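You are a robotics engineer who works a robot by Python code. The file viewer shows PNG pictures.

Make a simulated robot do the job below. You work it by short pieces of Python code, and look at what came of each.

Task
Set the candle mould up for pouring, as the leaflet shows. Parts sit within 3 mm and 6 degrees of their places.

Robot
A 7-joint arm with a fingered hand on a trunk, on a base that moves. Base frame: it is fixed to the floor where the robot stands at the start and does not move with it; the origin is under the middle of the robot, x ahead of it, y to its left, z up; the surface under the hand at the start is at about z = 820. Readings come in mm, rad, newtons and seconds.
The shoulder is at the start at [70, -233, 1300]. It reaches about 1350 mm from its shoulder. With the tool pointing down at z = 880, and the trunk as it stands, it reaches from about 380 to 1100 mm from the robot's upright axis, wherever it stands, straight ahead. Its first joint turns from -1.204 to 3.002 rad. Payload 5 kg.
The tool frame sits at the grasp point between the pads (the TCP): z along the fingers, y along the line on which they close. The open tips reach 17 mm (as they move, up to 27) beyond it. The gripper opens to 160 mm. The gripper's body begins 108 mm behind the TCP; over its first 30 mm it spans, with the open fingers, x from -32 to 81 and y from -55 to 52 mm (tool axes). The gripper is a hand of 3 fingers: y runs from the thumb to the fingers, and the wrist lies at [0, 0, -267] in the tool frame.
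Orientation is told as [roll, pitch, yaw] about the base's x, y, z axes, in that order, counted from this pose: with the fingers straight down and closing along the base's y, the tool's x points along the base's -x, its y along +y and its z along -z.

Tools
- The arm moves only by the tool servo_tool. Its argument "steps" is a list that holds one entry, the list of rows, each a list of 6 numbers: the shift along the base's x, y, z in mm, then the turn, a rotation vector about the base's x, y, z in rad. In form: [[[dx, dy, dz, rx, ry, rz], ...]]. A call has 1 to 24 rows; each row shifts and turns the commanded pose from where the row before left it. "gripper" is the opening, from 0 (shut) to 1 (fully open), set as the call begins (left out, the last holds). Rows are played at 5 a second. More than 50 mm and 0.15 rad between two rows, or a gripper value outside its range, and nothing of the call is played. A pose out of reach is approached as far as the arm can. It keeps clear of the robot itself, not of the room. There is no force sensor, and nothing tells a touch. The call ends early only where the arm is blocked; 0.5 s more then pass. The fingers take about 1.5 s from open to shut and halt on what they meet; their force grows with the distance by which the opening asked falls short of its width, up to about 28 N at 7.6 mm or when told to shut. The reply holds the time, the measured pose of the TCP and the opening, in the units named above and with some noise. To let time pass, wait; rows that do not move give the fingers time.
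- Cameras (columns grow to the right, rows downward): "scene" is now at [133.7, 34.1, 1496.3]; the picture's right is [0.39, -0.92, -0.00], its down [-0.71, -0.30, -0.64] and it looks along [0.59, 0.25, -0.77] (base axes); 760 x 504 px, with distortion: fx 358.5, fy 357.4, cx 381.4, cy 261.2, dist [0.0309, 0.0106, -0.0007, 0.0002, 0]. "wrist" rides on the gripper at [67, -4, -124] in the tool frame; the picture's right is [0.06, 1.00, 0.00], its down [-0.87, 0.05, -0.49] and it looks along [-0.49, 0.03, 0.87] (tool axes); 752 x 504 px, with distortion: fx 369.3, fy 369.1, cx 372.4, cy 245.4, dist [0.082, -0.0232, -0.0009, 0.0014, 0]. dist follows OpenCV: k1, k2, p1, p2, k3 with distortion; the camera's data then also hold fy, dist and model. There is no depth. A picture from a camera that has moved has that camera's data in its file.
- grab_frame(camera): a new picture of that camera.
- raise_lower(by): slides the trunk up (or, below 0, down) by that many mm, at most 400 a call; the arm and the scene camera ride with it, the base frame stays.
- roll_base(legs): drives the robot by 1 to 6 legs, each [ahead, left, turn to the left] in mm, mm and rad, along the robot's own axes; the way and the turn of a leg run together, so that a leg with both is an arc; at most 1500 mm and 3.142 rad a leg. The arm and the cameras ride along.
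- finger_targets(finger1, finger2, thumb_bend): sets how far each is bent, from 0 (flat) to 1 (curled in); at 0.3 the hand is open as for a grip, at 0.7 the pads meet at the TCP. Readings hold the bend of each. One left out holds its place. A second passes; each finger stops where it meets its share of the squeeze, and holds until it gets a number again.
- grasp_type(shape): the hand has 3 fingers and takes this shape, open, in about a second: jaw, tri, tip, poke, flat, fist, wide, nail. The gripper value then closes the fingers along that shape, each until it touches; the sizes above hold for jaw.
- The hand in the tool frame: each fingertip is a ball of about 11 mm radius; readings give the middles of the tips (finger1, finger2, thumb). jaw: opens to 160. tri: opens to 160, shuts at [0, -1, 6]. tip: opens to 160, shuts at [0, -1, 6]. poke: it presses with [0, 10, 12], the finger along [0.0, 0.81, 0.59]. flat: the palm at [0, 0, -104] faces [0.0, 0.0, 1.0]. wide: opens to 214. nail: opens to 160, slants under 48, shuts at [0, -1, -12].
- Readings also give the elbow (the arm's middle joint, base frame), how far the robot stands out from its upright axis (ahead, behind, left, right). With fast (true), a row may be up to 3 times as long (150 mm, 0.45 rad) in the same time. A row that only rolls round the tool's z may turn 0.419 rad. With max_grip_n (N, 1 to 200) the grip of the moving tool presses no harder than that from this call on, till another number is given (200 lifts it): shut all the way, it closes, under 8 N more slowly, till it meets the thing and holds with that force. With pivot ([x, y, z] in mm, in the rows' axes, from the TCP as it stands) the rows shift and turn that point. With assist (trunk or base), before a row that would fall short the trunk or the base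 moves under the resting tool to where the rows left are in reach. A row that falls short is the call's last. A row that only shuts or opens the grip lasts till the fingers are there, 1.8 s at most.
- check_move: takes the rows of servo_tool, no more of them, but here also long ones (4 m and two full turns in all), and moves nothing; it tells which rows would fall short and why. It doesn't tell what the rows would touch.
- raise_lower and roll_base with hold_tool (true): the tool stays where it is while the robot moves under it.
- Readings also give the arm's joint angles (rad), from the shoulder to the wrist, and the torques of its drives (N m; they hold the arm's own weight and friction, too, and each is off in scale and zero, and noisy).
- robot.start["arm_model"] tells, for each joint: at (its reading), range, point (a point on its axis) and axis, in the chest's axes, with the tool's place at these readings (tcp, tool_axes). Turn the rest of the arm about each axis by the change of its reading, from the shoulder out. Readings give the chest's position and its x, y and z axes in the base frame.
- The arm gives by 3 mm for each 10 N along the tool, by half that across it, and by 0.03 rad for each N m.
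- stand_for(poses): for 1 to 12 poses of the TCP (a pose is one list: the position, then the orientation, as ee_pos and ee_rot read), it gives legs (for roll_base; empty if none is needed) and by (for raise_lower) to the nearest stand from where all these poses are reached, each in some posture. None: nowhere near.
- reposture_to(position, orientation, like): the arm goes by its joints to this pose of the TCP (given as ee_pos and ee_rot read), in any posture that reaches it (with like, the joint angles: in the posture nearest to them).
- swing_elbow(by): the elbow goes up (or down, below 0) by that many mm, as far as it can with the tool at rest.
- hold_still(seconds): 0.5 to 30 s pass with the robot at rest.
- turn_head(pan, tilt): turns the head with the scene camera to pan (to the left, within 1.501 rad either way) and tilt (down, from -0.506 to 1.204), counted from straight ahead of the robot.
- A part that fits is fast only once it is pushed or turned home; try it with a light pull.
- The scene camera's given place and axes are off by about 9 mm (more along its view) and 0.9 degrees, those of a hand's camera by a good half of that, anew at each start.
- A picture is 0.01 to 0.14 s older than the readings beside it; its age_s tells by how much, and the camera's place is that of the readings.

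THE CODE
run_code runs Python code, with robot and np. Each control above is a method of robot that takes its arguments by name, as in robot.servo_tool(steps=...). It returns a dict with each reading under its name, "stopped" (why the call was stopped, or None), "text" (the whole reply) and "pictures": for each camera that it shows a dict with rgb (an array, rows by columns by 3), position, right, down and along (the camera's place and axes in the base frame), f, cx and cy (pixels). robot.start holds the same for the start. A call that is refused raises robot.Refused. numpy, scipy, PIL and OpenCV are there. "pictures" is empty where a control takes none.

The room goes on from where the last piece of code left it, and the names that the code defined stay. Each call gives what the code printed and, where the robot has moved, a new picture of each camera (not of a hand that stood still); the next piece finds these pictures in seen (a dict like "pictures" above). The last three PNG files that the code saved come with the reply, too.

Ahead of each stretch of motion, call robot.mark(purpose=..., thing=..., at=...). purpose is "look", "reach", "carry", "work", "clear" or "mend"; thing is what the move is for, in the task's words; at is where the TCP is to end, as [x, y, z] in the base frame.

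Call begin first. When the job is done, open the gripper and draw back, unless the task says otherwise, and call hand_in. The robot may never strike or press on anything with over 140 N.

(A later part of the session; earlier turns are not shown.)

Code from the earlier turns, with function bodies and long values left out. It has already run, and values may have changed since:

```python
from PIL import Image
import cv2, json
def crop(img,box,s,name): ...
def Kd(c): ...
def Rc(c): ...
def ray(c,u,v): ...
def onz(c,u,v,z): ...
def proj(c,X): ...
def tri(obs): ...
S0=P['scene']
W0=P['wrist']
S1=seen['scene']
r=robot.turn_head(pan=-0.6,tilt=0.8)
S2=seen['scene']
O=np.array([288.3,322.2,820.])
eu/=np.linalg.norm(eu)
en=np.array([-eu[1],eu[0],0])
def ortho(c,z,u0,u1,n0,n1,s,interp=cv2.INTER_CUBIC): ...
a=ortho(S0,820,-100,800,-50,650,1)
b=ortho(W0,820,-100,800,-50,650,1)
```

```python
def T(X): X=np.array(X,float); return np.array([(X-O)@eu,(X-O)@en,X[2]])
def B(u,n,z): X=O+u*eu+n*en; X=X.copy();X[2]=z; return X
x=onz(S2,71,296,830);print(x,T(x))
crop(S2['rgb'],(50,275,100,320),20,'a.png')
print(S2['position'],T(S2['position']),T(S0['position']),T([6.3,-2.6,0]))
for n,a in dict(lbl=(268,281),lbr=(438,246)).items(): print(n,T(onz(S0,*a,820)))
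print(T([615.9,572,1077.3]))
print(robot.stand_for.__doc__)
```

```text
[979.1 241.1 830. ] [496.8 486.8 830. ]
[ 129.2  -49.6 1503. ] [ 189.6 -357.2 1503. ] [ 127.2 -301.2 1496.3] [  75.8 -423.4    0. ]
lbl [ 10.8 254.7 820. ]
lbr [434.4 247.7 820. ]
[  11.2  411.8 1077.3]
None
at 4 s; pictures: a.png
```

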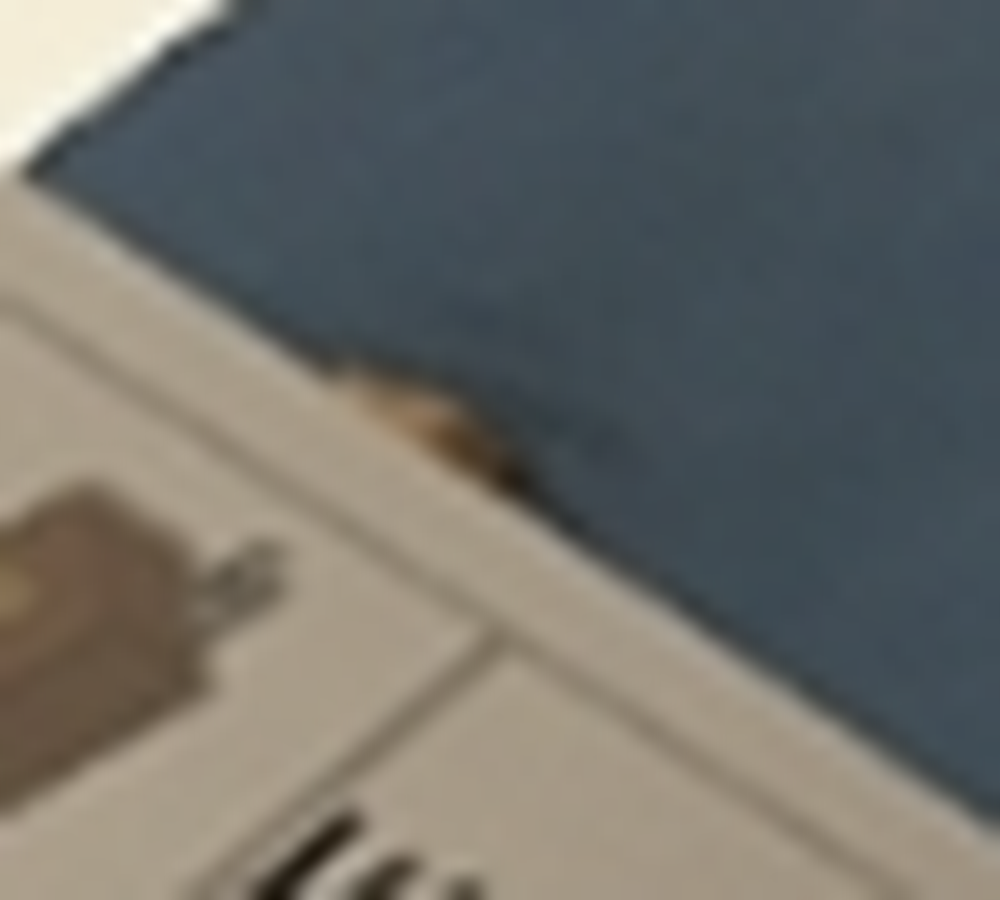

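```python
from scipy.spatial.transform import Rotation as Ro
from scipy.optimize import least_squares
AM=robot.start['arm_model']
R0=np.diag([-1.,1,-1])
def Rtool(rpy): return Ro.from_euler('xyz',rpy).as_matrix()@R0
def rpy_of(R): return Ro.from_matrix(R@R0.T).as_euler('xyz')
def fk(q):
    R=np.eye(3);t=np.zeros(3);pts=[]
    for i in range(7):
        p=np.array(AM['point'][i]);a=np.array(AM['axis'][i]);a=a/np.linalg.norm(a)
        pts.append(R@p+t)
        Ri=Ro.from_rotvec(a*(q[i]-AM['at'][i])).as_matrix()
        t=R@(p-Ri@p)+t;R=R@Ri
    return R@np.array(AM['tcp'])+t,R@np.array(AM['tool_axes']).T,np.array(pts)
rng=np.array(AM['range'])
def ik(p,R,stand,q0,w=3):
    x,y,h,z=stand;Rz=Ro.from_euler('z',h).as_matrix();c=np.array([x,y,z])
    def f(q):
        a,b,_=fk(q)
        return np.r_[Rz@a+c-p,300*Ro.from_matrix(Rz@b@R.T).as_rotvec(),w*0.1*(q-q0),w*((q-rng.mean(1))/(rng[:,1]-rng[:,0])*2)**3]
    s=least_squares(f,np.clip(q0,rng[:,0]+1e-3,rng[:,1]-1e-3),bounds=(rng[:,0],rng[:,1]))
    return s.x,np.linalg.norm(s.fun[:6]),(Rz@fk(s.x)[2].T).T+c
np.set_printoptions(precision=2,suppress=True,linewidth=200)
TH=np.arctan2(en[1],en[0]);print(TH)
pl=dict(t1=(39,119,905),t2=(78,53,905),t3=(512,120,905),hole=(323,180,930),tray=(292,60,835),trayup=(323,180,1010),bar=(380,500,835),barup=(380,500,1130),pin=(630,195,990),pinup=(630,195,1170),pin2=(275,180,1170))
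for stand in [(6,-3,0,1299),(6,-3,TH,1299),(60,-70,TH,1299)]:
  for yaw in [TH-np.pi/2,TH+np.pi/2]:
    print(stand,yaw)
    q=np.array(AM['at'])
    for k,v in pl.items():
        q,e,pts=ik(B(*v),Rtool([0,0,yaw]),stand,q)
        print(' ',k,q,round(e,1),T(pts[3]).round(),T(pts[4]).round())
print(robot.stand_for(poses=[list(B(*v))+[0,0,TH-np.pi/2] for v in pl.values()])['text'])
```

```text
0.678592862818097
(6, -3, 0, 1299) -0.8922034639767995
  t1 [ 1.61 -0.34 -1.67  1.77 -1.45  0.01  3.  ] 0.4 [ 451.   22. 1316.] [  39.  118. 1266.]
  t2 [ 1.57 -0.23 -1.66  1.94 -1.47  0.    3.  ] 23.7 [ 510.    2. 1298.] [  92.   74. 1263.]
  t3 [ 1.86  0.31 -2.05  1.85 -1.12  0.16  2.4 ] 0.0 [ 739. -198. 1440.] [ 502.  109. 1265.]
  hole [ 1.88  0.02 -1.96  1.8  -1.13  0.22  2.66] 0.0 [ 617.  -84. 1458.] [ 313.  162. 1289.]
  tray [ 1.74  0.06 -2.    2.04 -1.13 -0.03  2.83] 0.0 [ 648.  -85. 1379.] [ 293.   63. 1196.]
  trayup [ 2.01  0.03 -1.94  1.82 -1.12  0.34  2.68] 0.0 [ 606. -107. 1527.] [ 309.  152. 1365.]
  bar [ 1.57 -0.4  -2.07  0.58 -1.2   0.41  1.97] 30.8 [ 421.   29. 1284.] [ 354.  439. 1189.]
  barup [ 2.06 -0.4  -2.35  0.81 -0.97  0.96  2.27] 32.4 [ 397.   -9. 1516.] [ 335.  406. 1445.]
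  pin [ 1.97  0.29 -2.12  1.56 -1.14  0.38  2.14] 0.0 [ 723. -204. 1493.] [ 600.  176. 1344.]
  pinup [ 2.23  0.25 -2.19  1.52 -1.17  0.65  2.1 ] 0.0 [ 665. -237. 1620.] [ 581.  166. 1511.]
  pin2 [ 2.25 -0.01 -1.87  1.78 -1.12  0.6   2.72] 0.0 [ 546. -149. 1644.] [ 253.  131. 1514.]
(6, -3, 0, 1299) 2.2493891896129936
  t1 [ 1.87 -0.39 -1.86  1.81 -1.11  0.18 -0.05] 0.1 [ 414.   12. 1443.] [  38.  102. 1264.]
  t2 [ 1.89 -0.3  -1.87  2.01 -1.09  0.12  0.04] 0.0 [ 457.   -3. 1456.] [  79.   42. 1265.]
  t3 [ 1.88  0.3  -2.09  1.86 -1.09  0.18 -0.73] 0.0 [ 734. -196. 1452.] [ 501.  108. 1264.]
  hole [ 1.92 -0.   -2.01  1.8  -1.07  0.24 -0.46] 0.0 [ 607.  -83. 1477.] [ 313.  160. 1288.]
  tray [ 1.78  0.04 -2.04  2.04 -1.07 -0.01 -0.3 ] 0.0 [ 638.  -82. 1400.] [ 292.   61. 1196.]
  trayup [ 2.05  0.01 -1.99  1.82 -1.06  0.37 -0.44] 0.0 [ 595. -109. 1546.] [ 308.  150. 1365.]
  bar [ 1.57 -0.4  -2.08  0.58 -1.2   0.41 -1.17] 30.8 [ 421.   29. 1284.] [ 354.  439. 1189.]
  barup [ 2.06 -0.4  -2.35  0.81 -0.97  0.96 -0.87] 32.4 [ 397.  -10. 1516.] [ 335.  406. 1445.]
  pin [ 1.98  0.28 -2.15  1.56 -1.12  0.4  -0.99] 0.0 [ 719. -203. 1500.] [ 600.  175. 1344.]
  pinup [ 2.24  0.24 -2.21  1.53 -1.15  0.66 -1.03] 0.0 [ 661. -237. 1625.] [ 580.  165. 1511.]
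  pin2 [ 2.29 -0.02 -1.92  1.79 -1.05  0.63 -0.4 ] 0.0 [ 532. -157. 1662.] [ 253.  129. 1513.]
(6, -3, np.float64(0.678592862818097), 1299) -0.8922034639767995
  t1 [ 1.5   0.43 -1.59  2.04 -1.47  0.02  3.  ] 76.1 [ 508.  167. 1262.] [  83.  188. 1252.]
  t2 [ 1.43  0.56 -1.54  2.21 -1.47 -0.01  3.  ] 97.3 [ 574.  134. 1232.] [ 148.  138. 1243.]
  t3 [ 1.94  1.23 -2.12  2.22 -1.35 -0.02  2.52] 0.0 [ 829. -148. 1361.] [ 513.  121. 1266.]
  hole [ 1.95  0.81 -2.11  2.19 -1.21  0.07  2.89] 0.1 [ 694.   29. 1437.] [ 321.  174. 1291.]
  tray [ 1.4   0.9  -1.66  2.37 -1.47 -0.22  3.  ] 13.8 [ 727.   14. 1232.] [ 309.   88. 1191.]
  trayup [ 2.12  0.8  -2.13  2.21 -1.23  0.21  2.91] 0.0 [ 692.    4. 1499.] [ 318.  161. 1369.]
  bar [ 1.68  0.53 -2.06  1.23 -1.19  0.23  2.28] 0.0 [ 568.  141. 1337.] [ 364.  486. 1193.]
  barup [ 2.13  0.45 -2.32  1.28 -1.27  0.62  2.3 ] 0.0 [ 530.   92. 1555.] [ 339.  464. 1474.]
  pin [ 2.2   1.25 -2.25  1.94 -1.43  0.15  2.21] 0.0 [ 833. -178. 1402.] [ 619.  187. 1350.]
  pinup [ 2.68  1.07 -2.57  1.91 -1.47  0.43  2.18] 5.5 [ 794. -203. 1541.] [ 596.  173. 1520.]
  pin2 [ 2.39  0.69 -2.12  2.17 -1.24  0.52  2.96] 0.0 [ 644.  -36. 1619.] [ 267.  134. 1519.]
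(6, -3, np.float64(0.678592862818097), 1299) 2.2493891896129936
  t1 [ 1.91  0.24 -2.05  2.16 -1.07  0.07  0.29] 0.0 [ 411.  169. 1468.] [  41.  113. 1266.]
  t2 [ 1.92  0.28 -2.06  2.33 -1.06 -0.01  0.4 ] 0.0 [ 434.  163. 1472.] [  78.   54. 1266.]
  t3 [ 1.96  1.23 -2.13  2.22 -1.34 -0.01 -0.62] 0.0 [ 828. -148. 1364.] [ 513.  121. 1266.]
  hole [ 1.98  0.8  -2.14  2.19 -1.19  0.07 -0.25] 0.0 [ 691.   29. 1445.] [ 321.  173. 1291.]
  tray [ 1.77  0.78 -2.14  2.39 -1.17 -0.2  -0.04] 0.0 [ 682.   59. 1365.] [ 293.   79. 1194.]
  trayup [ 2.14  0.79 -2.16  2.21 -1.21  0.22 -0.23] 0.0 [ 689.    2. 1507.] [ 318.  160. 1369.]
  bar [ 1.7   0.53 -2.11  1.24 -1.16  0.26 -0.84] 0.0 [ 564.  142. 1347.] [ 362.  484. 1193.]
  barup [ 2.15  0.44 -2.35  1.28 -1.24  0.64 -0.83] 0.0 [ 526.   91. 1561.] [ 339.  462. 1473.]
  pin [ 2.2   1.25 -2.26  1.94 -1.43  0.15 -0.93] 0.0 [ 833. -178. 1403.] [ 619.  187. 1350.]
  pinup [ 2.68  1.07 -2.57  1.91 -1.47  0.43 -0.96] 5.5 [ 794. -203. 1541.] [ 596.  173. 1520.]
  pin2 [ 2.41  0.68 -2.15  2.17 -1.22  0.52 -0.18] 0.0 [ 640.  -40. 1627.] [ 267.  134. 1518.]
(60, -70, np.float64(0.678592862818097), 1299) -0.8922034639767995
  t1 [ 1.5   0.25 -1.6   1.89 -1.47  0.04  3.  ] 87.7 [ 500.  193. 1262.] [  74.  200. 1250.]
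  t2 [ 1.43  0.37 -1.55  2.07 -1.47  0.01  3.  ] 113.7 [ 566.  173. 1227.] [ 140.  158. 1239.]
  t3 [ 1.94  1.06 -2.14  2.28 -1.28 -0.02  2.74] 0.1 [ 872.  -71. 1389.] [ 513.  122. 1266.]
  hole [ 1.65  0.72 -1.71  2.16 -1.47  0.01  3.  ] 2.9 [ 738.   87. 1333.] [ 325.  181. 1291.]
  tray [ 1.34  0.77 -1.59  2.31 -1.47 -0.2   3.  ] 44.5 [ 760.   59. 1200.] [ 338.  109. 1183.]
  trayup [ 1.82  0.72 -1.73  2.18 -1.47  0.17  3.  ] 7.3 [ 740.   75. 1404.] [ 326.  170. 1370.]
  bar [ 1.67  0.44 -2.04  1.24 -1.19  0.22  2.39] 0.0 [ 605.  163. 1337.] [ 366.  485. 1194.]
  barup [ 2.12  0.37 -2.28  1.29 -1.25  0.62  2.41] 0.0 [ 570.  109. 1560.] [ 343.  459. 1473.]
  pin [ 2.17  1.14 -2.24  2.05 -1.37  0.16  2.41] 0.0 [ 895. -132. 1428.] [ 620.  184. 1350.]
  pinup [ 2.59  1.02 -2.43  2.01 -1.44  0.45  2.37] 0.0 [ 862. -170. 1553.] [ 601.  165. 1521.]
  pin2 [ 2.12  0.62 -1.75  2.1  -1.47  0.48  3.  ] 14.8 [ 690.   54. 1545.] [ 276.  151. 1523.]
(60, -70, np.float64(0.678592862818097), 1299) 2.2493891896129936
  t1 [ 1.9   0.09 -2.02  2.05 -1.06  0.11  0.35] 0.0 [ 410.  178. 1468.] [  43.  109. 1265.]
  t2 [ 1.91  0.12 -2.01  2.23 -1.05  0.04  0.47] 0.0 [ 429.  176. 1474.] [  80.   50. 1266.]
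  t3 [ 1.95  1.06 -2.16  2.28 -1.27 -0.02 -0.4 ] 0.0 [ 871.  -71. 1394.] [ 513.  122. 1266.]
  hole [ 1.96  0.63 -2.12  2.18 -1.14  0.09 -0.09] 0.0 [ 702.   85. 1463.] [ 322.  172. 1291.]
  tray [ 1.78  0.56 -2.14  2.37 -1.12 -0.18  0.14] 0.0 [ 669.  127. 1382.] [ 290.   77. 1194.]
  trayup [ 2.11  0.63 -2.12  2.2  -1.15  0.23 -0.07] 0.0 [ 703.   55. 1527.] [ 321.  159. 1368.]
  bar [ 1.7   0.43 -2.11  1.25 -1.15  0.26 -0.73] 0.0 [ 599.  164. 1351.] [ 364.  482. 1193.]
  barup [ 2.14  0.35 -2.32  1.3  -1.21  0.65 -0.71] 0.0 [ 565.  107. 1568.] [ 343.  457. 1472.]
  pin [ 2.18  1.14 -2.25  2.05 -1.36  0.16 -0.73] 0.0 [ 895. -132. 1430.] [ 620.  184. 1350.]
  pinup [ 2.59  1.02 -2.44  2.01 -1.44  0.46 -0.77] 0.0 [ 861. -170. 1555.] [ 601.  165. 1521.]
  pin2 [ 2.37  0.54 -2.08  2.15 -1.16  0.53 -0.03] 0.0 [ 658.    1. 1644.] [ 273.  132. 1518.]
legs: [[0.0, 75.0, 0.0], [0.0, 0.0, 0.524]]
by: 0.0
at 4 s; pictures: scene, wrist
```

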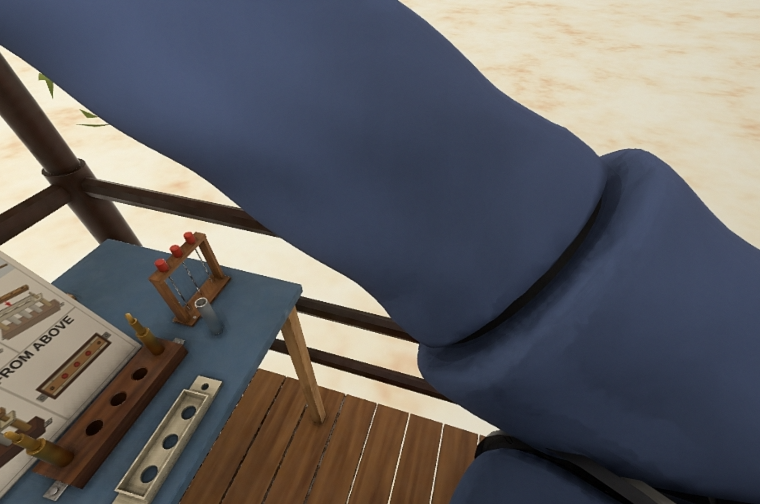

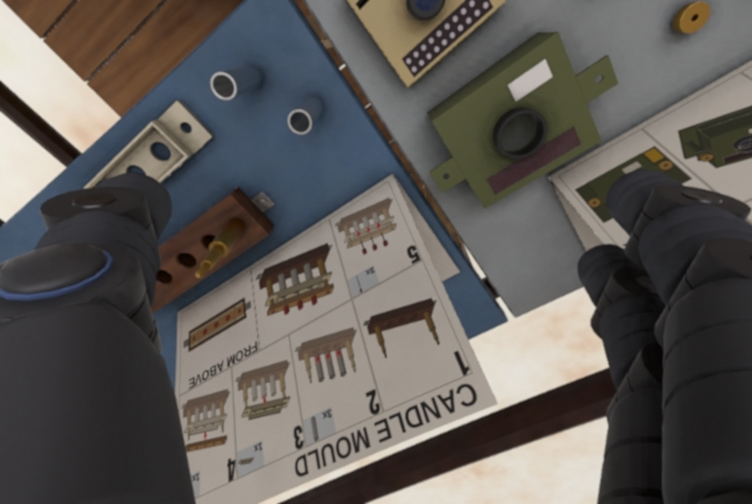

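```python
robot.mark(purpose="reach",thing="mould tubes",at=[387.6,442.4,1184.9])
r=robot.roll_base(legs=[[0,0,0.6]],hold_tool=True)
print(r['text'])
r=robot.turn_head(pan=-0.33,tilt=0.87)
print(r['text'])
```

```text
time: 9.1
ee_pos: [390.8, 439.2, 1186.9]
ee_rot: [-0.004, 0.001, -0.003]
width: 159.9
shape: jaw
bend: [0.3, 0.3, 0.3]
fingertips: [[15.4, 89.7, 5.7], [-14.6, 90.2, 5.6], [-1.3, -92.2, 5.6]]
joint angles: [2.058, 0.159, -1.571, 1.934, -1.468, 0.475, 2.398]
joint torques: [39.15, 4.51, 17.88, -9.64, -0.02, 0.1, 0.05]
elbow: [625.5, 79.2, 1564.6]
trunk travel left (down, up): [-690.0, 250.0]
robot x, y, heading: [1.4, 0.8, 0.593]
stands out: [662.0, 280.0, 280.0, 358.0]
chest position: [5.3, 0.6, 1298.8]
chest axes: [[0.8291, 0.5591, -0.0046], [-0.5591, 0.8291, 0.0014], [0.0046, 0.0013, 1.0]]
head pan, tilt: [-0.6, 0.798]
time: 10.3
ee_pos: [390.7, 438.9, 1187.0]
ee_rot: [-0.004, 0.001, -0.001]
width: 159.9
shape: jaw
bend: [0.3, 0.3, 0.3]
fingertips: [[15.4, 89.7, 5.7], [-14.6, 90.2, 5.6], [-1.3, -92.2, 5.6]]
joint angles: [2.059, 0.157, -1.573, 1.934, -1.468, 0.475, 2.398]
joint torques: [39.32, 4.28, 17.47, -7.01, -0.16, 0.01, 0.01]
elbow: [628.5, 78.3, 1564.3]
trunk travel left (down, up): [-690.0, 250.0]
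robot x, y, heading: [1.4, 0.9, 0.593]
stands out: [661.0, 280.0, 280.0, 358.0]
chest position: [5.2, 0.3, 1298.8]
chest axes: [[0.8292, 0.559, -0.0044], [-0.559, 0.8292, 0.0016], [0.0045, 0.0011, 1.0]]
head pan, tilt: [-0.328, 0.869]
at 10 s; pictures: scene, wrist
```

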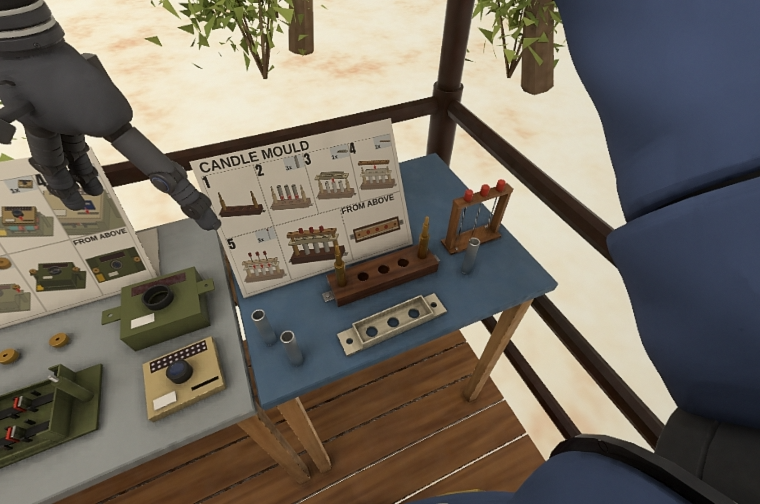

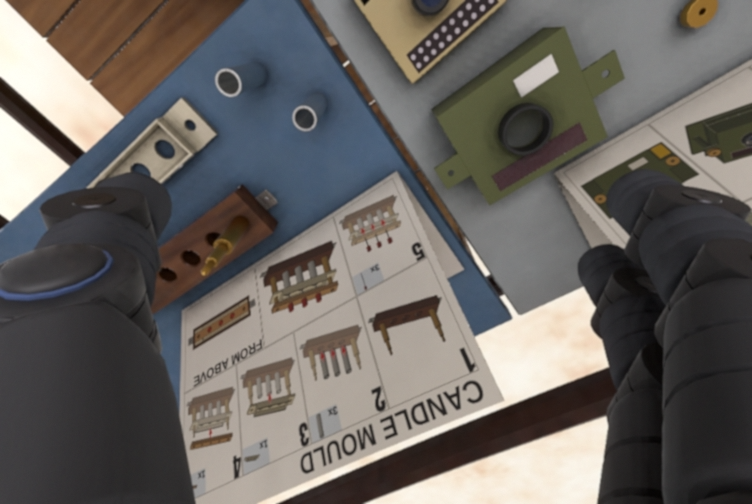

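```python
FR={}
def snap(name,cams=('wrist','scene'),n=4):
    out={}
    for cam in cams:
        rs=[robot.grab_frame(camera=cam) for _ in range(n)]
        ps=[r['pictures'][cam] for r in rs]
        c=dict(ps[-1])
        c['rgb']=np.mean([p['rgb'].astype(float) for p in ps],0).round().astype(np.uint8)
        for k in ('position','right','down','along'): c[k]=np.mean([p[k] for p in ps],0)
        U,_,Vt=np.linalg.svd(Rc(c));Rm=U@Vt;c['right'],c['down'],c['along']=Rm.T
        if 'ee_pos' in rs[-1]:
            c['ee']=np.mean([r['ee_pos'] for r in rs],0);c['rot']=np.mean([r['ee_rot'] for r in rs],0)
            c['tips']=np.mean([r['fingertips'] for r in rs],0)
        c['cam']=cam
        FR[name+'_'+cam[0]]=c;out[cam]=c
    return out
r=robot.grab_frame(camera='wrist');print(r.keys(),r['text'])
o=snap('f0');print({k:v for k,v in o['wrist'].items() if k!='rgb'})
CMD={'p':np.array([390.7,438.9,1187.0]),'R':Rtool([-0.004,0.001,-0.001])}
def plan(wps,v=40,w=0.13,ease=True,start=None):
    # wps: list of (pos,R); returns rows along a rounded path
    p0,Ra=start or (CMD['p'],CMD['R'])
    Ps=[np.array(p0,float)]+[np.array(p,float) for p,_ in wps];Rs=[Ra]+[R for _,R in wps]
    L=[max(np.linalg.norm(Ps[i+1]-Ps[i])/v,Ro.from_matrix(Rs[i+1]@Rs[i].T).magnitude()/w,1e-6) for i in range(len(wps))]
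    S=np.r_[0,np.cumsum(L)];tot=S[-1]
    if ease and tot>1.5:
        n=int(np.ceil(tot+1));wt=np.ones(n);wt[0]=wt[-1]=0.5
    else:
        n=max(1,int(np.ceil(tot-1e-6)));wt=np.ones(n)
    ss=np.cumsum(wt)/wt.sum()*tot
    rows=[];pp,RR=Ps[0],Rs[0]
    for s in ss:
        i=min(np.searchsorted(S,s-1e-9)-1,len(L)-1);i=max(i,0);f=(s-S[i])/L[i]
        p=Ps[i]+f*(Ps[i+1]-Ps[i]);R=Ro.from_rotvec(f*Ro.from_matrix(Rs[i+1]@Rs[i].T).as_rotvec()).as_matrix()@Rs[i]
        rows.append([float(x) for x in np.r_[p-pp,Ro.from_matrix(R@RR.T).as_rotvec()]]);pp,RR=p,R
    return rows,pp,RR
LAST={}
def show(r):
    print('t',r['time'],'stopped',r['stopped'],'T',T(r['ee_pos']),'rot',np.round(r['ee_rot'],4).tolist(),'w',r['width'],'err',np.array(r['ee_pos'])-CMD['p'])
    print('  q',r['joint angles'],'tq',r['joint torques'],'tips',r['fingertips'],'chest',r['chest position'])
def play(rows,p,R,**kw):
    for i in range(0,len(rows),24):
        r=robot.servo_tool(steps=[rows[i:i+24]],**kw);LAST['r']=r
        if r['stopped']:
            print('STOPPED',r['text']);CMD['p']=np.array(r['ee_pos']);CMD['R']=Rtool(r['ee_rot']);return r
    CMD['p'],CMD['R']=p,R
    show(r);return r
def go(wps,v=40,w=0.13,ease=True,**kw):
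    return play(*plan(wps,v,w,ease),**kw)
YAW=TH+np.pi/2
RD=Rtool([0,0,YAW])
robot.mark(purpose="reach",thing="mould tube",at=B(78,53,905).tolist())
wp=[(B(50,90,1095),Rtool([0,0,1.15]))]
print(robot.check_move(steps=[plan(wp+[(B(78,53,1000),RD)])[0]])['text'])
r=go(wp,gripper=0.7)
snap('f1');
```

```text
dict_keys(['stopped', 'text', 'taken', 'pictures']) taken
{'position': array([ 323.8,  434.6, 1311.1]), 'right': array([-0.06,  1.  , -0.  ]), 'down': array([0.87, 0.05, 0.49]), 'along': array([ 0.49,  0.02, -0.87]), 'f': 369.3, 'cx': 372.4, 'cy': 245.4, 'fy': 369.1, 'dist': array([ 0.08, -0.02, -0.  ,  0.  ,  0.  ]), 'model': 'radial', 'age_s': 0.027, 'cam': 'wrist'}
every row is in reach
fingertips at the last pose, as now bent (base frame): [[316.0, 227.0, 994.0], [297.0, 250.0, 994.0], [449.0, 352.0, 995.0]]
t 13.4 stopped None T [  49.41   89.   1096.4 ] rot [0.006, -0.002, 1.149] w 110.6 err [-1.15 -0.17  1.4 ]
  q [2.164, 0.262, -1.826, 2.227, -1.141, 0.393, 1.424] tq [35.84, 1.72, 16.01, -10.27, -0.11, -0.09, 0.03] tips [[15.1, 66.3, 7.1], [-14.8, 66.2, 7.0], [0.3, -68.5, 5.4]] chest [6.0, -0.1, 1298.9]
at 13 s; pictures: scene, wrist
```

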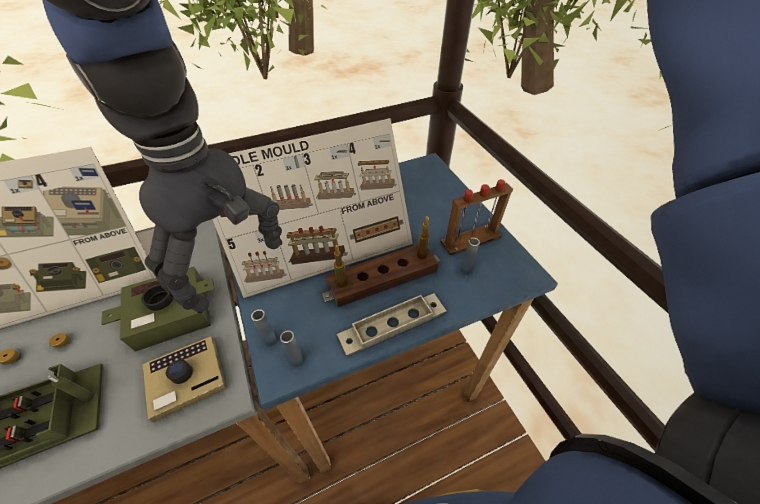

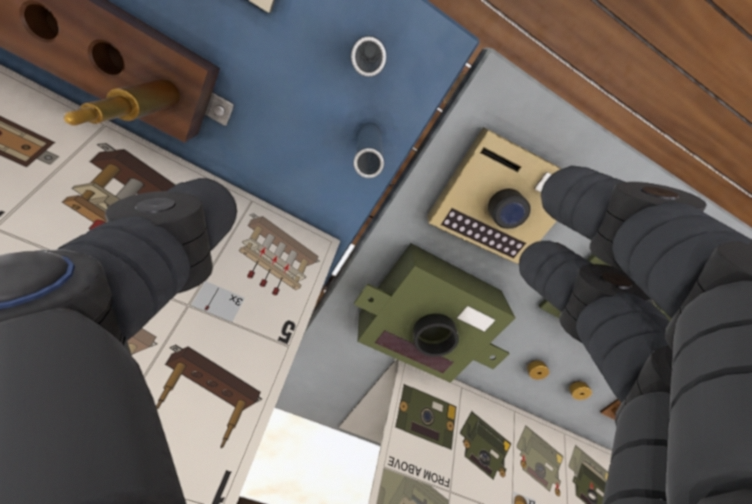

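```python
print(r['pictures'].keys())
MS=[]
def mount(r,c):
    R=Rtool(r['ee_rot']);return R.T@(np.array(c['position'])-r['ee_pos']),R.T@Rc(c)
MS.append(mount(robot.start,W0));MS.append(mount(r,FR['f1_w']))
r=go([(B(76,55,985),RD)],gripper=0.38)
snap('f2');MS.append(mount(r,FR['f2_w']))
np.set_printoptions(precision=4)
for m in MS: print(m[0],m[1].T.ravel())
np.set_printoptions(precision=2)
```

```text
dict_keys([])
t 15.9 stopped None T [ 76.29  55.26 985.9 ] rot [0.004, 0.0, 2.243] w 60.7 err [ 0.38 -0.06  0.9 ]
  q [2.061, 0.232, -1.967, 2.33, -1.052, 0.168, 0.394] tq [37.1, 1.35, 14.04, -5.98, -0.17, -0.12, 0.15] tips [[15.1, 41.5, 5.5], [-14.3, 41.7, 6.2], [-0.8, -42.6, 5.4]] chest [6.1, -0.1, 1299.3]
[  67.6055   -5.3064 -126.0054] [ 0.0614  0.9982  0.0017 -0.8699  0.0543 -0.4902 -0.4894  0.0286  0.8715]
[  66.4493   -4.7373 -125.0638] [ 0.0581  0.9983  0.0032 -0.87    0.0522 -0.4903 -0.4896  0.0257  0.8716]
[  66.1355   -1.1851 -124.4057] [ 0.0628  0.998   0.0016 -0.8683  0.0555 -0.4929 -0.492   0.0296  0.8701]
at 16 s; pictures: scene, wrist
```

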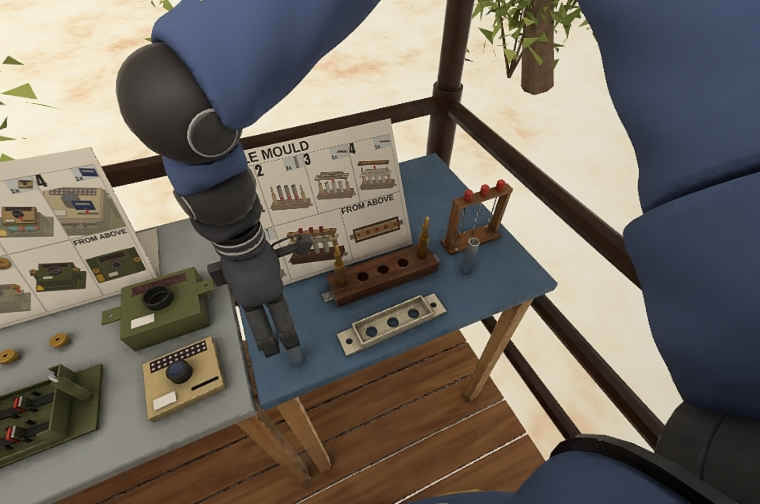

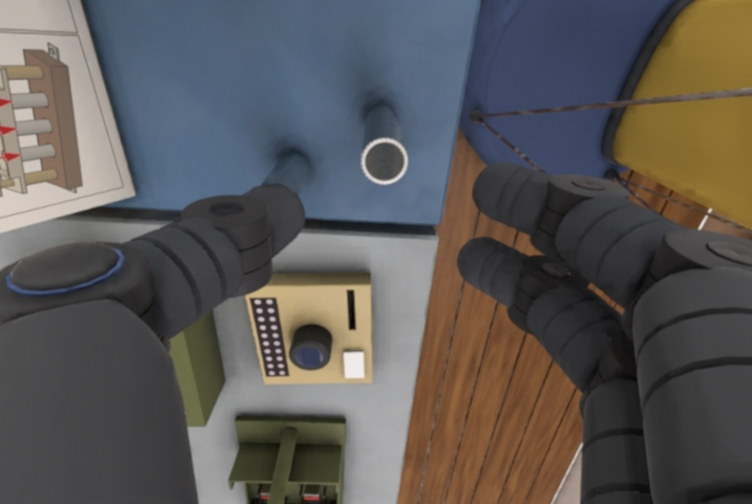

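```python
ps=[robot.grab_frame(camera='wrist')['pictures']['wrist'] for _ in range(8)]
np.set_printoptions(precision=4)
for p in ps: print(p['position'],p['right'],p['along'])
print(FR['f2_w']['position'],seen['wrist']['position'])
np.set_printoptions(precision=2)
crop(FR['f2_w']['rgb'],(330,80,440,200),8,'a.png')
crop(FR['f1_w']['rgb'],(0,0,500,260),3,'b.png')
```

```text
[ 421.7  246.8 1110.3] [-0.7418 -0.6706  0.0024] [-0.3323  0.3643 -0.8699]
[ 421.7  246.8 1110.3] [-0.7418 -0.6706  0.0024] [-0.3323  0.3643 -0.8699]
[ 421.7  246.8 1110.3] [-0.7418 -0.6706  0.0024] [-0.3323  0.3643 -0.8699]
[ 421.7  246.8 1110.3] [-0.7418 -0.6706  0.0024] [-0.3323  0.3643 -0.8699]
[ 421.7  246.8 1110.3] [-0.7418 -0.6706  0.0024] [-0.3323  0.3643 -0.8699]
[ 421.7  246.8 1110.3] [-0.7418 -0.6706  0.0024] [-0.3323  0.3643 -0.8699]
[ 421.7  246.8 1110.3] [-0.7418 -0.6706  0.0024] [-0.3323  0.3643 -0.8699]
[ 421.7  246.8 1110.3] [-0.7418 -0.6706  0.0024] [-0.3323  0.3643 -0.8699]
[ 421.7  246.8 1110.3] [ 421.7  246.8 1110.3]
at 16 s; pictures: a.png, b.png
```

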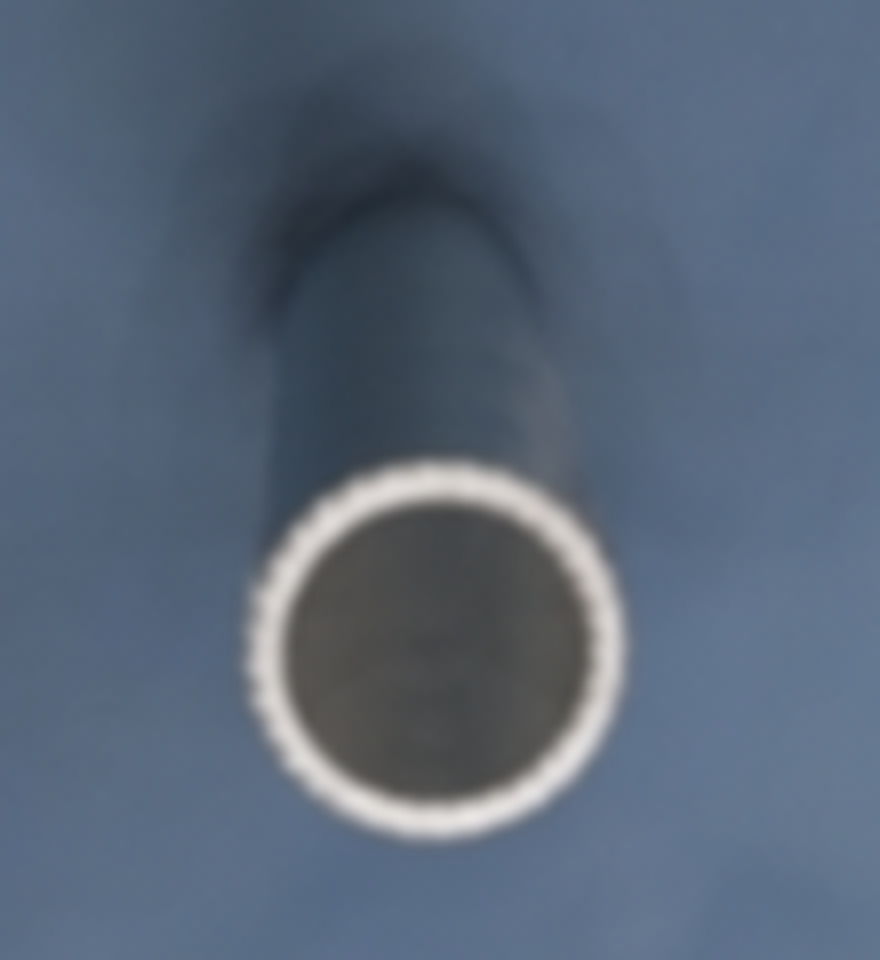

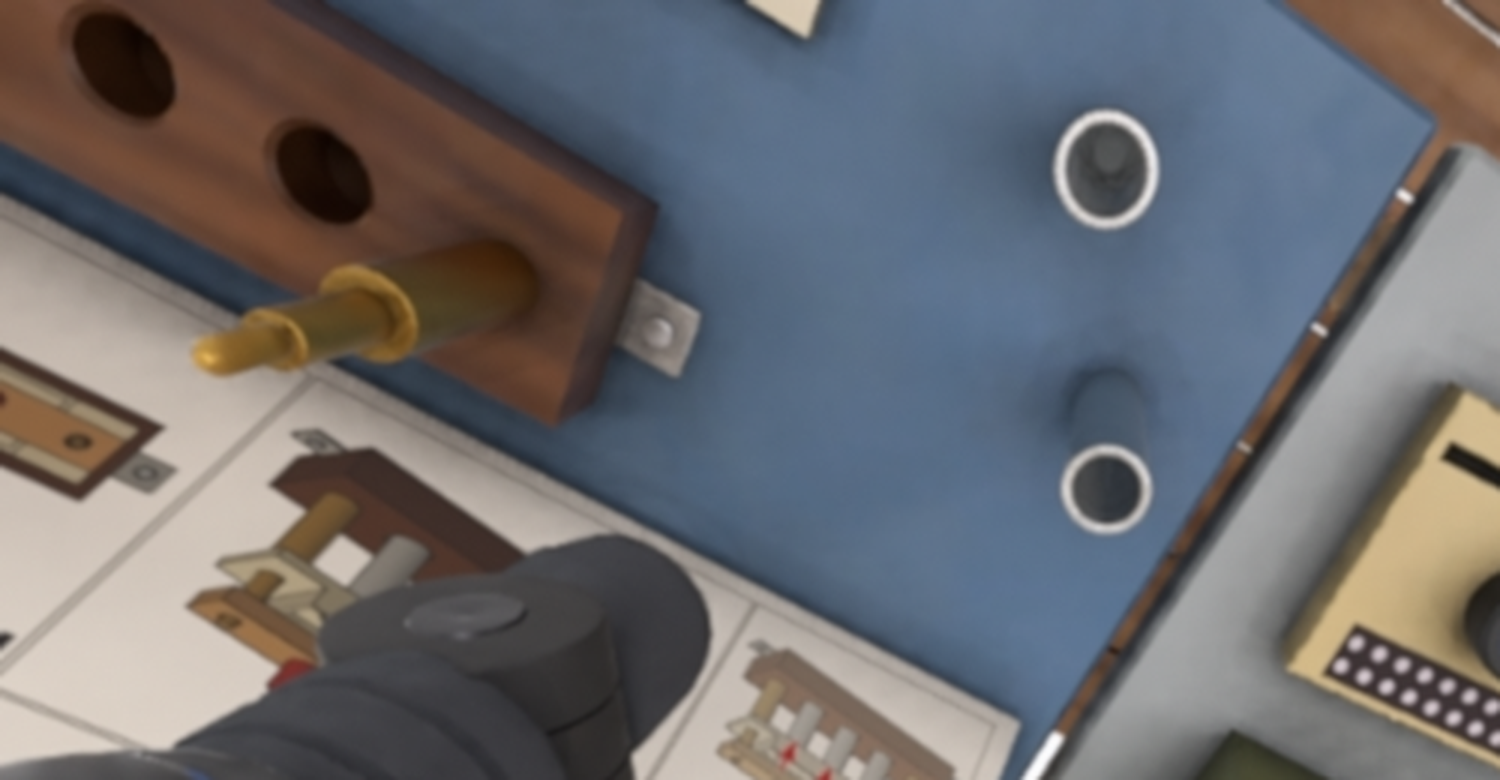

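```python
np.set_printoptions(precision=4)
for i in range(2):
    r=robot.hold_still(seconds=0.5)
    p=robot.grab_frame(camera='wrist')['pictures']['wrist']
    print(r['ee_pos'],r['ee_rot'],p['position'],p['right'],p['along'],mount(r,p)[0],r['joint angles'])
    a,b,_=fk(r['joint angles']);Rch=np.array(r['chest axes']).T
    print('  fk',Rch@a+r['chest position'],rpy_of(Rch@b))
print(CMD['p'],rpy_of(CMD['R']))
np.set_printoptions(precision=2)
```

```text
[377.8, 298.2, 986.3] [0.003, -0.002, 2.241] [ 421.6  247.8 1110.8] [-0.7427 -0.6696  0.0019] [-0.3314  0.3651 -0.87  ] [  66.4553   -2.6462 -124.6417] [2.063, 0.232, -1.965, 2.332, -1.052, 0.169, 0.398]
  fk [374.4577 295.0204 988.0033] [-0.0005 -0.002   2.2438]
[377.9, 298.3, 986.3] [0.003, -0.002, 2.241] [ 421.6  247.8 1110.8] [-0.743  -0.6693  0.0019] [-0.3313  0.3653 -0.87  ] [  66.4715   -2.5057 -124.6413] [2.063, 0.232, -1.965, 2.332, -1.052, 0.169, 0.4]
  fk [374.4577 295.0204 988.0033] [-0.0005 -0.002   2.2418]
[378.8202 297.5607 985.    ] [0.     0.     2.2494]
at 17 s; pictures: scene, wrist
```

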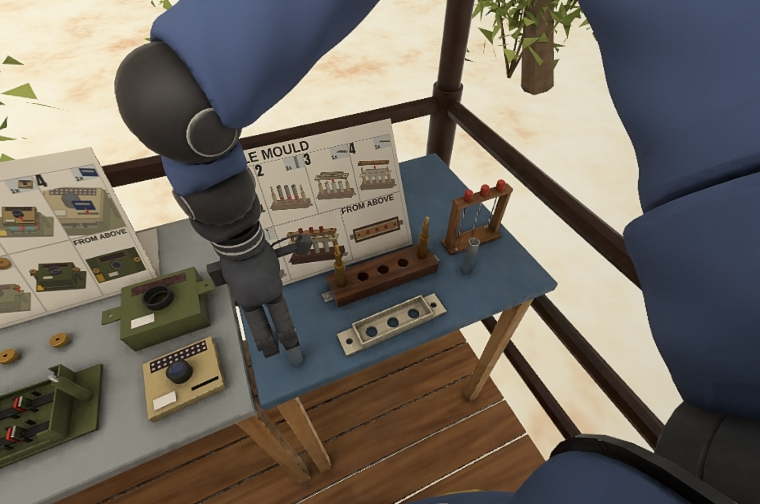

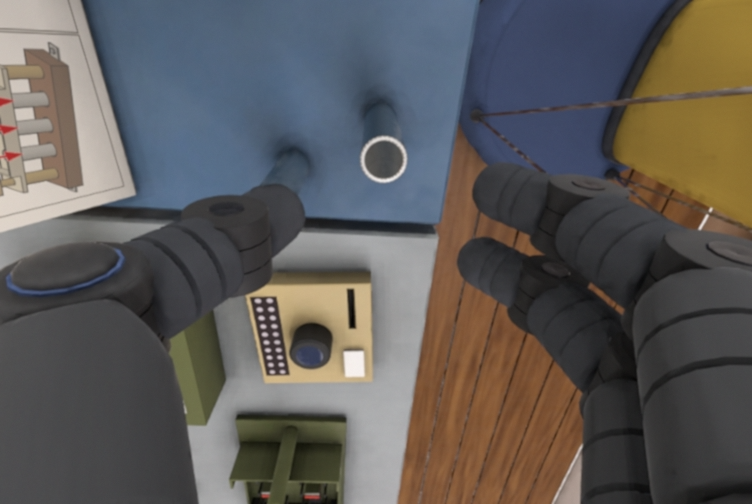

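```python
snap('f2b')
for k,c,cam in [('S0_s',S0,'scene'),('S1_s',S1,'scene'),('S2_s',S2,'scene'),('W0_w',W0,'wrist')]:
    c=dict(c);c['cam']=cam
    U,_,Vt=np.linalg.svd(Rc(c));Rm=U@Vt;c['right'],c['down'],c['along']=Rm.T
    FR[k]=c
sift=cv2.SIFT_create(contrastThreshold=0.015)
FE={}
def feats(k):
    if k not in FE:
        g=cv2.cvtColor(FR[k]['rgb'],cv2.COLOR_RGB2GRAY)
        g2=cv2.resize(g,None,fx=2,fy=2,interpolation=cv2.INTER_CUBIC)
        kp,de=sift.detectAndCompute(g2,None)
        pts=(np.array([p.pt for p in kp])-0.25+0.5)/2-0.5
        de=np.sqrt(de/de.sum(1,keepdims=True))
        FE[k]=(pts,de.astype(np.float32))
    return FE[k]
def norm_pts(c,pts):
    K,d=Kd(c)
    p=cv2.undistortPointsIter(np.array(pts,float).reshape(-1,1,2),K,d,None,None,(3,50,1e-9))[:,0]
    v=np.c_[p,np.ones(len(p))];return v/np.linalg.norm(v,axis=1,keepdims=True)
MA={}
def match(a,b):
    if (a,b) in MA: return MA[a,b]
    pa,da=feats(a);pb,db=feats(b)
    m=cv2.BFMatcher().knnMatch(da,db,k=2)
    m=[x for x,y in m if x.distance<0.75*y.distance]
    if not m: return np.zeros((0,3)),np.zeros((0,3))
    A=pa[[x.queryIdx for x in m]];Bq=pb[[x.trainIdx for x in m]]
    _,ui=np.unique(np.round(A,1),axis=0,return_index=True);A=A[ui];Bq=Bq[ui]
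    va=norm_pts(FR[a],A);vb=norm_pts(FR[b],Bq)
    ra=va@Rc(FR[a]).T;rb=vb@Rc(FR[b]).T;t=FR[b]['position']-FR[a]['position']
    n=np.cross(ra,rb);nn=np.linalg.norm(n,axis=1)
    sa=np.einsum('ij,ij->i',np.cross(np.tile(t,(len(rb),1)),rb),n)/nn**2
    gap=np.abs(n@t)/nn
    X=FR[a]['position']+ra*sa[:,None]
    ok=(sa>150)&(gap<12+0.015*sa)&(X[:,2]>790)&(X[:,2]<1100)
    MA[a,b]=(va[ok],vb[ok]);return MA[a,b]
ks=['W0_w','f0_w','f1_w','f2b_w','S0_s','S1_s','S2_s','f0_s']
for i,a in enumerate(ks):
    print(a,[len(match(a,b)[0]) for b in ks[i+1:]])
```

```text
W0_w [536, 113, 17, 136, 87, 5, 143]
f0_w [110, 8, 146, 87, 6, 134]
f1_w [19, 93, 136, 1, 93]
f2b_w [8, 5, 0, 6]
S0_s [272, 87, 767]
S1_s [20, 240]
S2_s [61]
f0_s []
at 17 s; pictures: none, as the robot has not moved
```

```python
def corr(c,x):
    R=Rc(c);d=dict(c)
    d['position']=np.array(c['position'])+R@x[:3]
    Rn=R@Ro.from_rotvec(np.array(x[3:])/1000).as_matrix()
    d['right'],d['down'],d['along']=Rn.T
    return d
def epi(ca,cb,va,vb):
    ra=va@Rc(ca).T;rb=vb@Rc(cb).T;t=cb['position']-ca['position'];t=t/np.linalg.norm(t)
    na=np.cross(t,ra);nb=np.cross(t,rb)
    e=np.einsum('ij,ij->i',na,rb)
    return 365*e/np.sqrt((na**2).sum(1)+(nb**2).sum(1))
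def ba(ks,per=None):
    prs=[(a,b) for i,a in enumerate(ks) for b in ks[i+1:] if np.linalg.norm(FR[a]['position']-FR[b]['position'])>40 and len(match(a,b)[0])>=8]
    def cams(x):
        out={}
        for i,k in enumerate(ks):
            d=x[:6] if FR[k]['cam']=='wrist' else x[6:12]
            if per: d=d+x[12+6*i:18+6*i]
            out[k]=corr(FR[k],d)
        return out
    def f(x):
        C=cams(x)
        r=[epi(C[a],C[b],*match(a,b))/0.35*min(1,np.sqrt(60/len(match(a,b)[0]))) for a,b in prs]
        pr=[x[:3]/3,x[3:6]/6,x[6:9]/6,x[9:12]/10]
        if per: pr.append((x[12:].reshape(-1,6)/np.array([per[0]]*3+[per[1]]*3)).ravel())
        return np.concatenate(r),np.concatenate(pr)
    x=np.zeros(12+(6*len(ks) if per else 0))
    for sc in (10,3,1.5,1,1):
        w=1/np.sqrt(1+(f(x)[0]/sc)**2)
        s=least_squares(lambda x:(lambda a,b:np.r_[a*w,b])(*f(x)),x);x=s.x
    C=cams(x)
    print([(a,b,len(match(a,b)[0]),round(float(np.median(np.abs(epi(C[a],C[b],*match(a,b))))),2)) for a,b in prs])
    sd=np.sqrt(np.diag(np.linalg.inv(s.jac.T@s.jac)))
    print('wrist',x[:6],sd[:6]);print('scene',x[6:12],sd[6:12])
    if per:
        for i,k in enumerate(ks): print(k,x[12+6*i:18+6*i])
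    return x,C
x,C=ba(ks)
x2,C2=ba(ks,per=(1,2))
```

```text
[('W0_w', 'f1_w', 113, 0.28), ('W0_w', 'f2b_w', 17, 1.3), ('W0_w', 'S0_s', 136, 0.13), ('W0_w', 'S1_s', 87, 0.16), ('W0_w', 'f0_s', 143, 0.13), ('f0_w', 'f1_w', 110, 0.26), ('f0_w', 'f2b_w', 8, 1.61), ('f0_w', 'S0_s', 146, 0.16), ('f0_w', 'S1_s', 87, 0.15), ('f0_w', 'f0_s', 134, 0.11), ('f1_w', 'f2b_w', 19, 1.62), ('f1_w', 'S0_s', 93, 0.14), ('f1_w', 'S1_s', 136, 0.15), ('f1_w', 'f0_s', 93, 0.18), ('f2b_w', 'S0_s', 8, 0.68), ('S0_s', 'S1_s', 272, 0.12), ('S0_s', 'S2_s', 87, 0.12), ('S1_s', 'S2_s', 20, 0.16), ('S1_s', 'f0_s', 240, 0.12), ('S2_s', 'f0_s', 61, 0.19)]
wrist [ -2.77   2.3    8.28   0.02  -0.94 -11.89] [0.47 0.65 0.97 0.61 1.04 0.52]
scene [ 2.64  1.39  3.82 -4.8  -5.93 -4.25] [0.42 1.04 0.76 0.55 0.49 0.25]
[('W0_w', 'f1_w', 113, 0.16), ('W0_w', 'f2b_w', 17, 0.15), ('W0_w', 'S0_s', 136, 0.13), ('W0_w', 'S1_s', 87, 0.14), ('W0_w', 'f0_s', 143, 0.13), ('f0_w', 'f1_w', 110, 0.18), ('f0_w', 'f2b_w', 8, 0.09), ('f0_w', 'S0_s', 146, 0.14), ('f0_w', 'S1_s', 87, 0.15), ('f0_w', 'f0_s', 134, 0.12), ('f1_w', 'f2b_w', 19, 0.2), ('f1_w', 'S0_s', 93, 0.13), ('f1_w', 'S1_s', 136, 0.13), ('f1_w', 'f0_s', 93, 0.18), ('f2b_w', 'S0_s', 8, 0.35), ('S0_s', 'S1_s', 272, 0.11), ('S0_s', 'S2_s', 87, 0.1), ('S1_s', 'S2_s', 20, 0.12), ('S1_s', 'f0_s', 240, 0.12), ('S2_s', 'f0_s', 61, 0.2)]
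wrist [-3.47  3.24  3.84 -2.15 -3.42 -8.22] [0.78 1.46 2.31 1.64 1.85 2.76]
scene [ 2.3  -3.09 -0.26 -6.76 -2.83 -1.93] [0.91 2.18 2.25 1.79 1.84 2.24]
W0_w [-0.13  0.35  0.03 -0.73  0.03  0.38]
f0_w [-0.5   0.45 -0.09 -0.22  0.07  1.3 ]
f1_w [ 0.6  -0.53  0.48  0.34 -0.02 -2.08]
f2b_w [-0.36  0.09 -0.    0.37 -0.45 -0.5 ]
S0_s [-0.21 -0.12 -0.66 -0.84  0.01 -0.15]
S1_s [ 0.18 -0.23  0.67  0.62 -1.06  0.69]
S2_s [ 0.02 -0.03  0.42  0.12  1.2  -0.27]
f0_s [ 0.08  0.3  -0.43 -0.18 -0.26 -0.35]
at 17 s; pictures: none, as the robot has not moved
```

```python
from PIL import ImageDraw
XW=x2[:6].copy();XS=x2[6:12].copy()
Mp=np.array([66.8,-4.0,-124.4]);MR=np.mean([m[1] for m in MS],0);U,_,Vt=np.linalg.svd(MR);MR=U@Vt
def toolcam(c,x=None):
    d=dict(c);d['position']=Mp.copy();d['right'],d['down'],d['along']=MR.T
    return corr(d,XW if x is None else x)
def circ(Cn,r,nrm=(0,0,1),n=72):
    nrm=np.array(nrm,float);nrm/=np.linalg.norm(nrm)
    a=np.cross(nrm,[0.3,0.9,0.1]);a/=np.linalg.norm(a);b=np.cross(nrm,a)
    t=np.linspace(0,2*np.pi,n+1)
    return np.array(Cn)+r*(np.cos(t)[:,None]*a+np.sin(t)[:,None]*b)
def sph(c,Cn,r):
    v=np.array(Cn)-c['position'];D=np.linalg.norm(v);v/=D
    return circ(np.array(Cn)-v*r*r/D,r*np.sqrt(1-r*r/D/D),v)
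def ov(c,curves,box,s,name,col=(0,255,0),gain=1):
    im=Image.fromarray(np.clip((c['rgb']/255.)**(1/gain)*255,0,255).astype(np.uint8)).crop(box);im=im.resize((int(im.width*s),int(im.height*s)),Image.BICUBIC)
    d=ImageDraw.Draw(im)
    for X in curves:
        p=(proj(c,X)+0.5-np.array(box[:2]))*s
        if len(p)==1: d.line([p[0,0]-6,p[0,1],p[0,0]+6,p[0,1]],fill=col);d.line([p[0,0],p[0,1]-6,p[0,0],p[0,1]+6],fill=col)
        else: d.line([tuple(q) for q in p],fill=col,width=1)
    if name: im.save(name)
    return im
tc=toolcam(FR['f2b_w']);print(tc['position'])
ov(tc,[sph(tc,t,11) for t in r['fingertips']],(220,130,580,320),4,'a.png',gain=1.5)
tc1=toolcam(FR['f1_w'])
ov(tc1,[sph(tc1,t,11) for t in [[15.1, 66.3, 7.1], [-14.8, 66.2, 7.0], [0.3, -68.5, 5.4]]],(150,130,630,320),3,'b.png',gain=1.5)
print(r['fingertips'])
print(T(tri([(C2['f2b_w'],383.5,158.5),(C2['f1_w'],368.3,55.8),(C2['f0_w'],228,82),(C2['f0_s'],288,337)])[0]))
print(T(tri([(C2['f1_w'],368.5,162.5),(C2['f0_w'],304,118),(C2['f0_s'],258,315.5)])[0]))
```

```text
[  61.89   -7.19 -122.65]
[[15.1, 41.5, 5.5], [-14.3, 41.7, 6.2], [-0.8, -42.6, 5.4]]
[ 81.56  52.52 920.27]
[ 42.72 117.86 921.06]
at 17 s; pictures: a.png, b.png
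```

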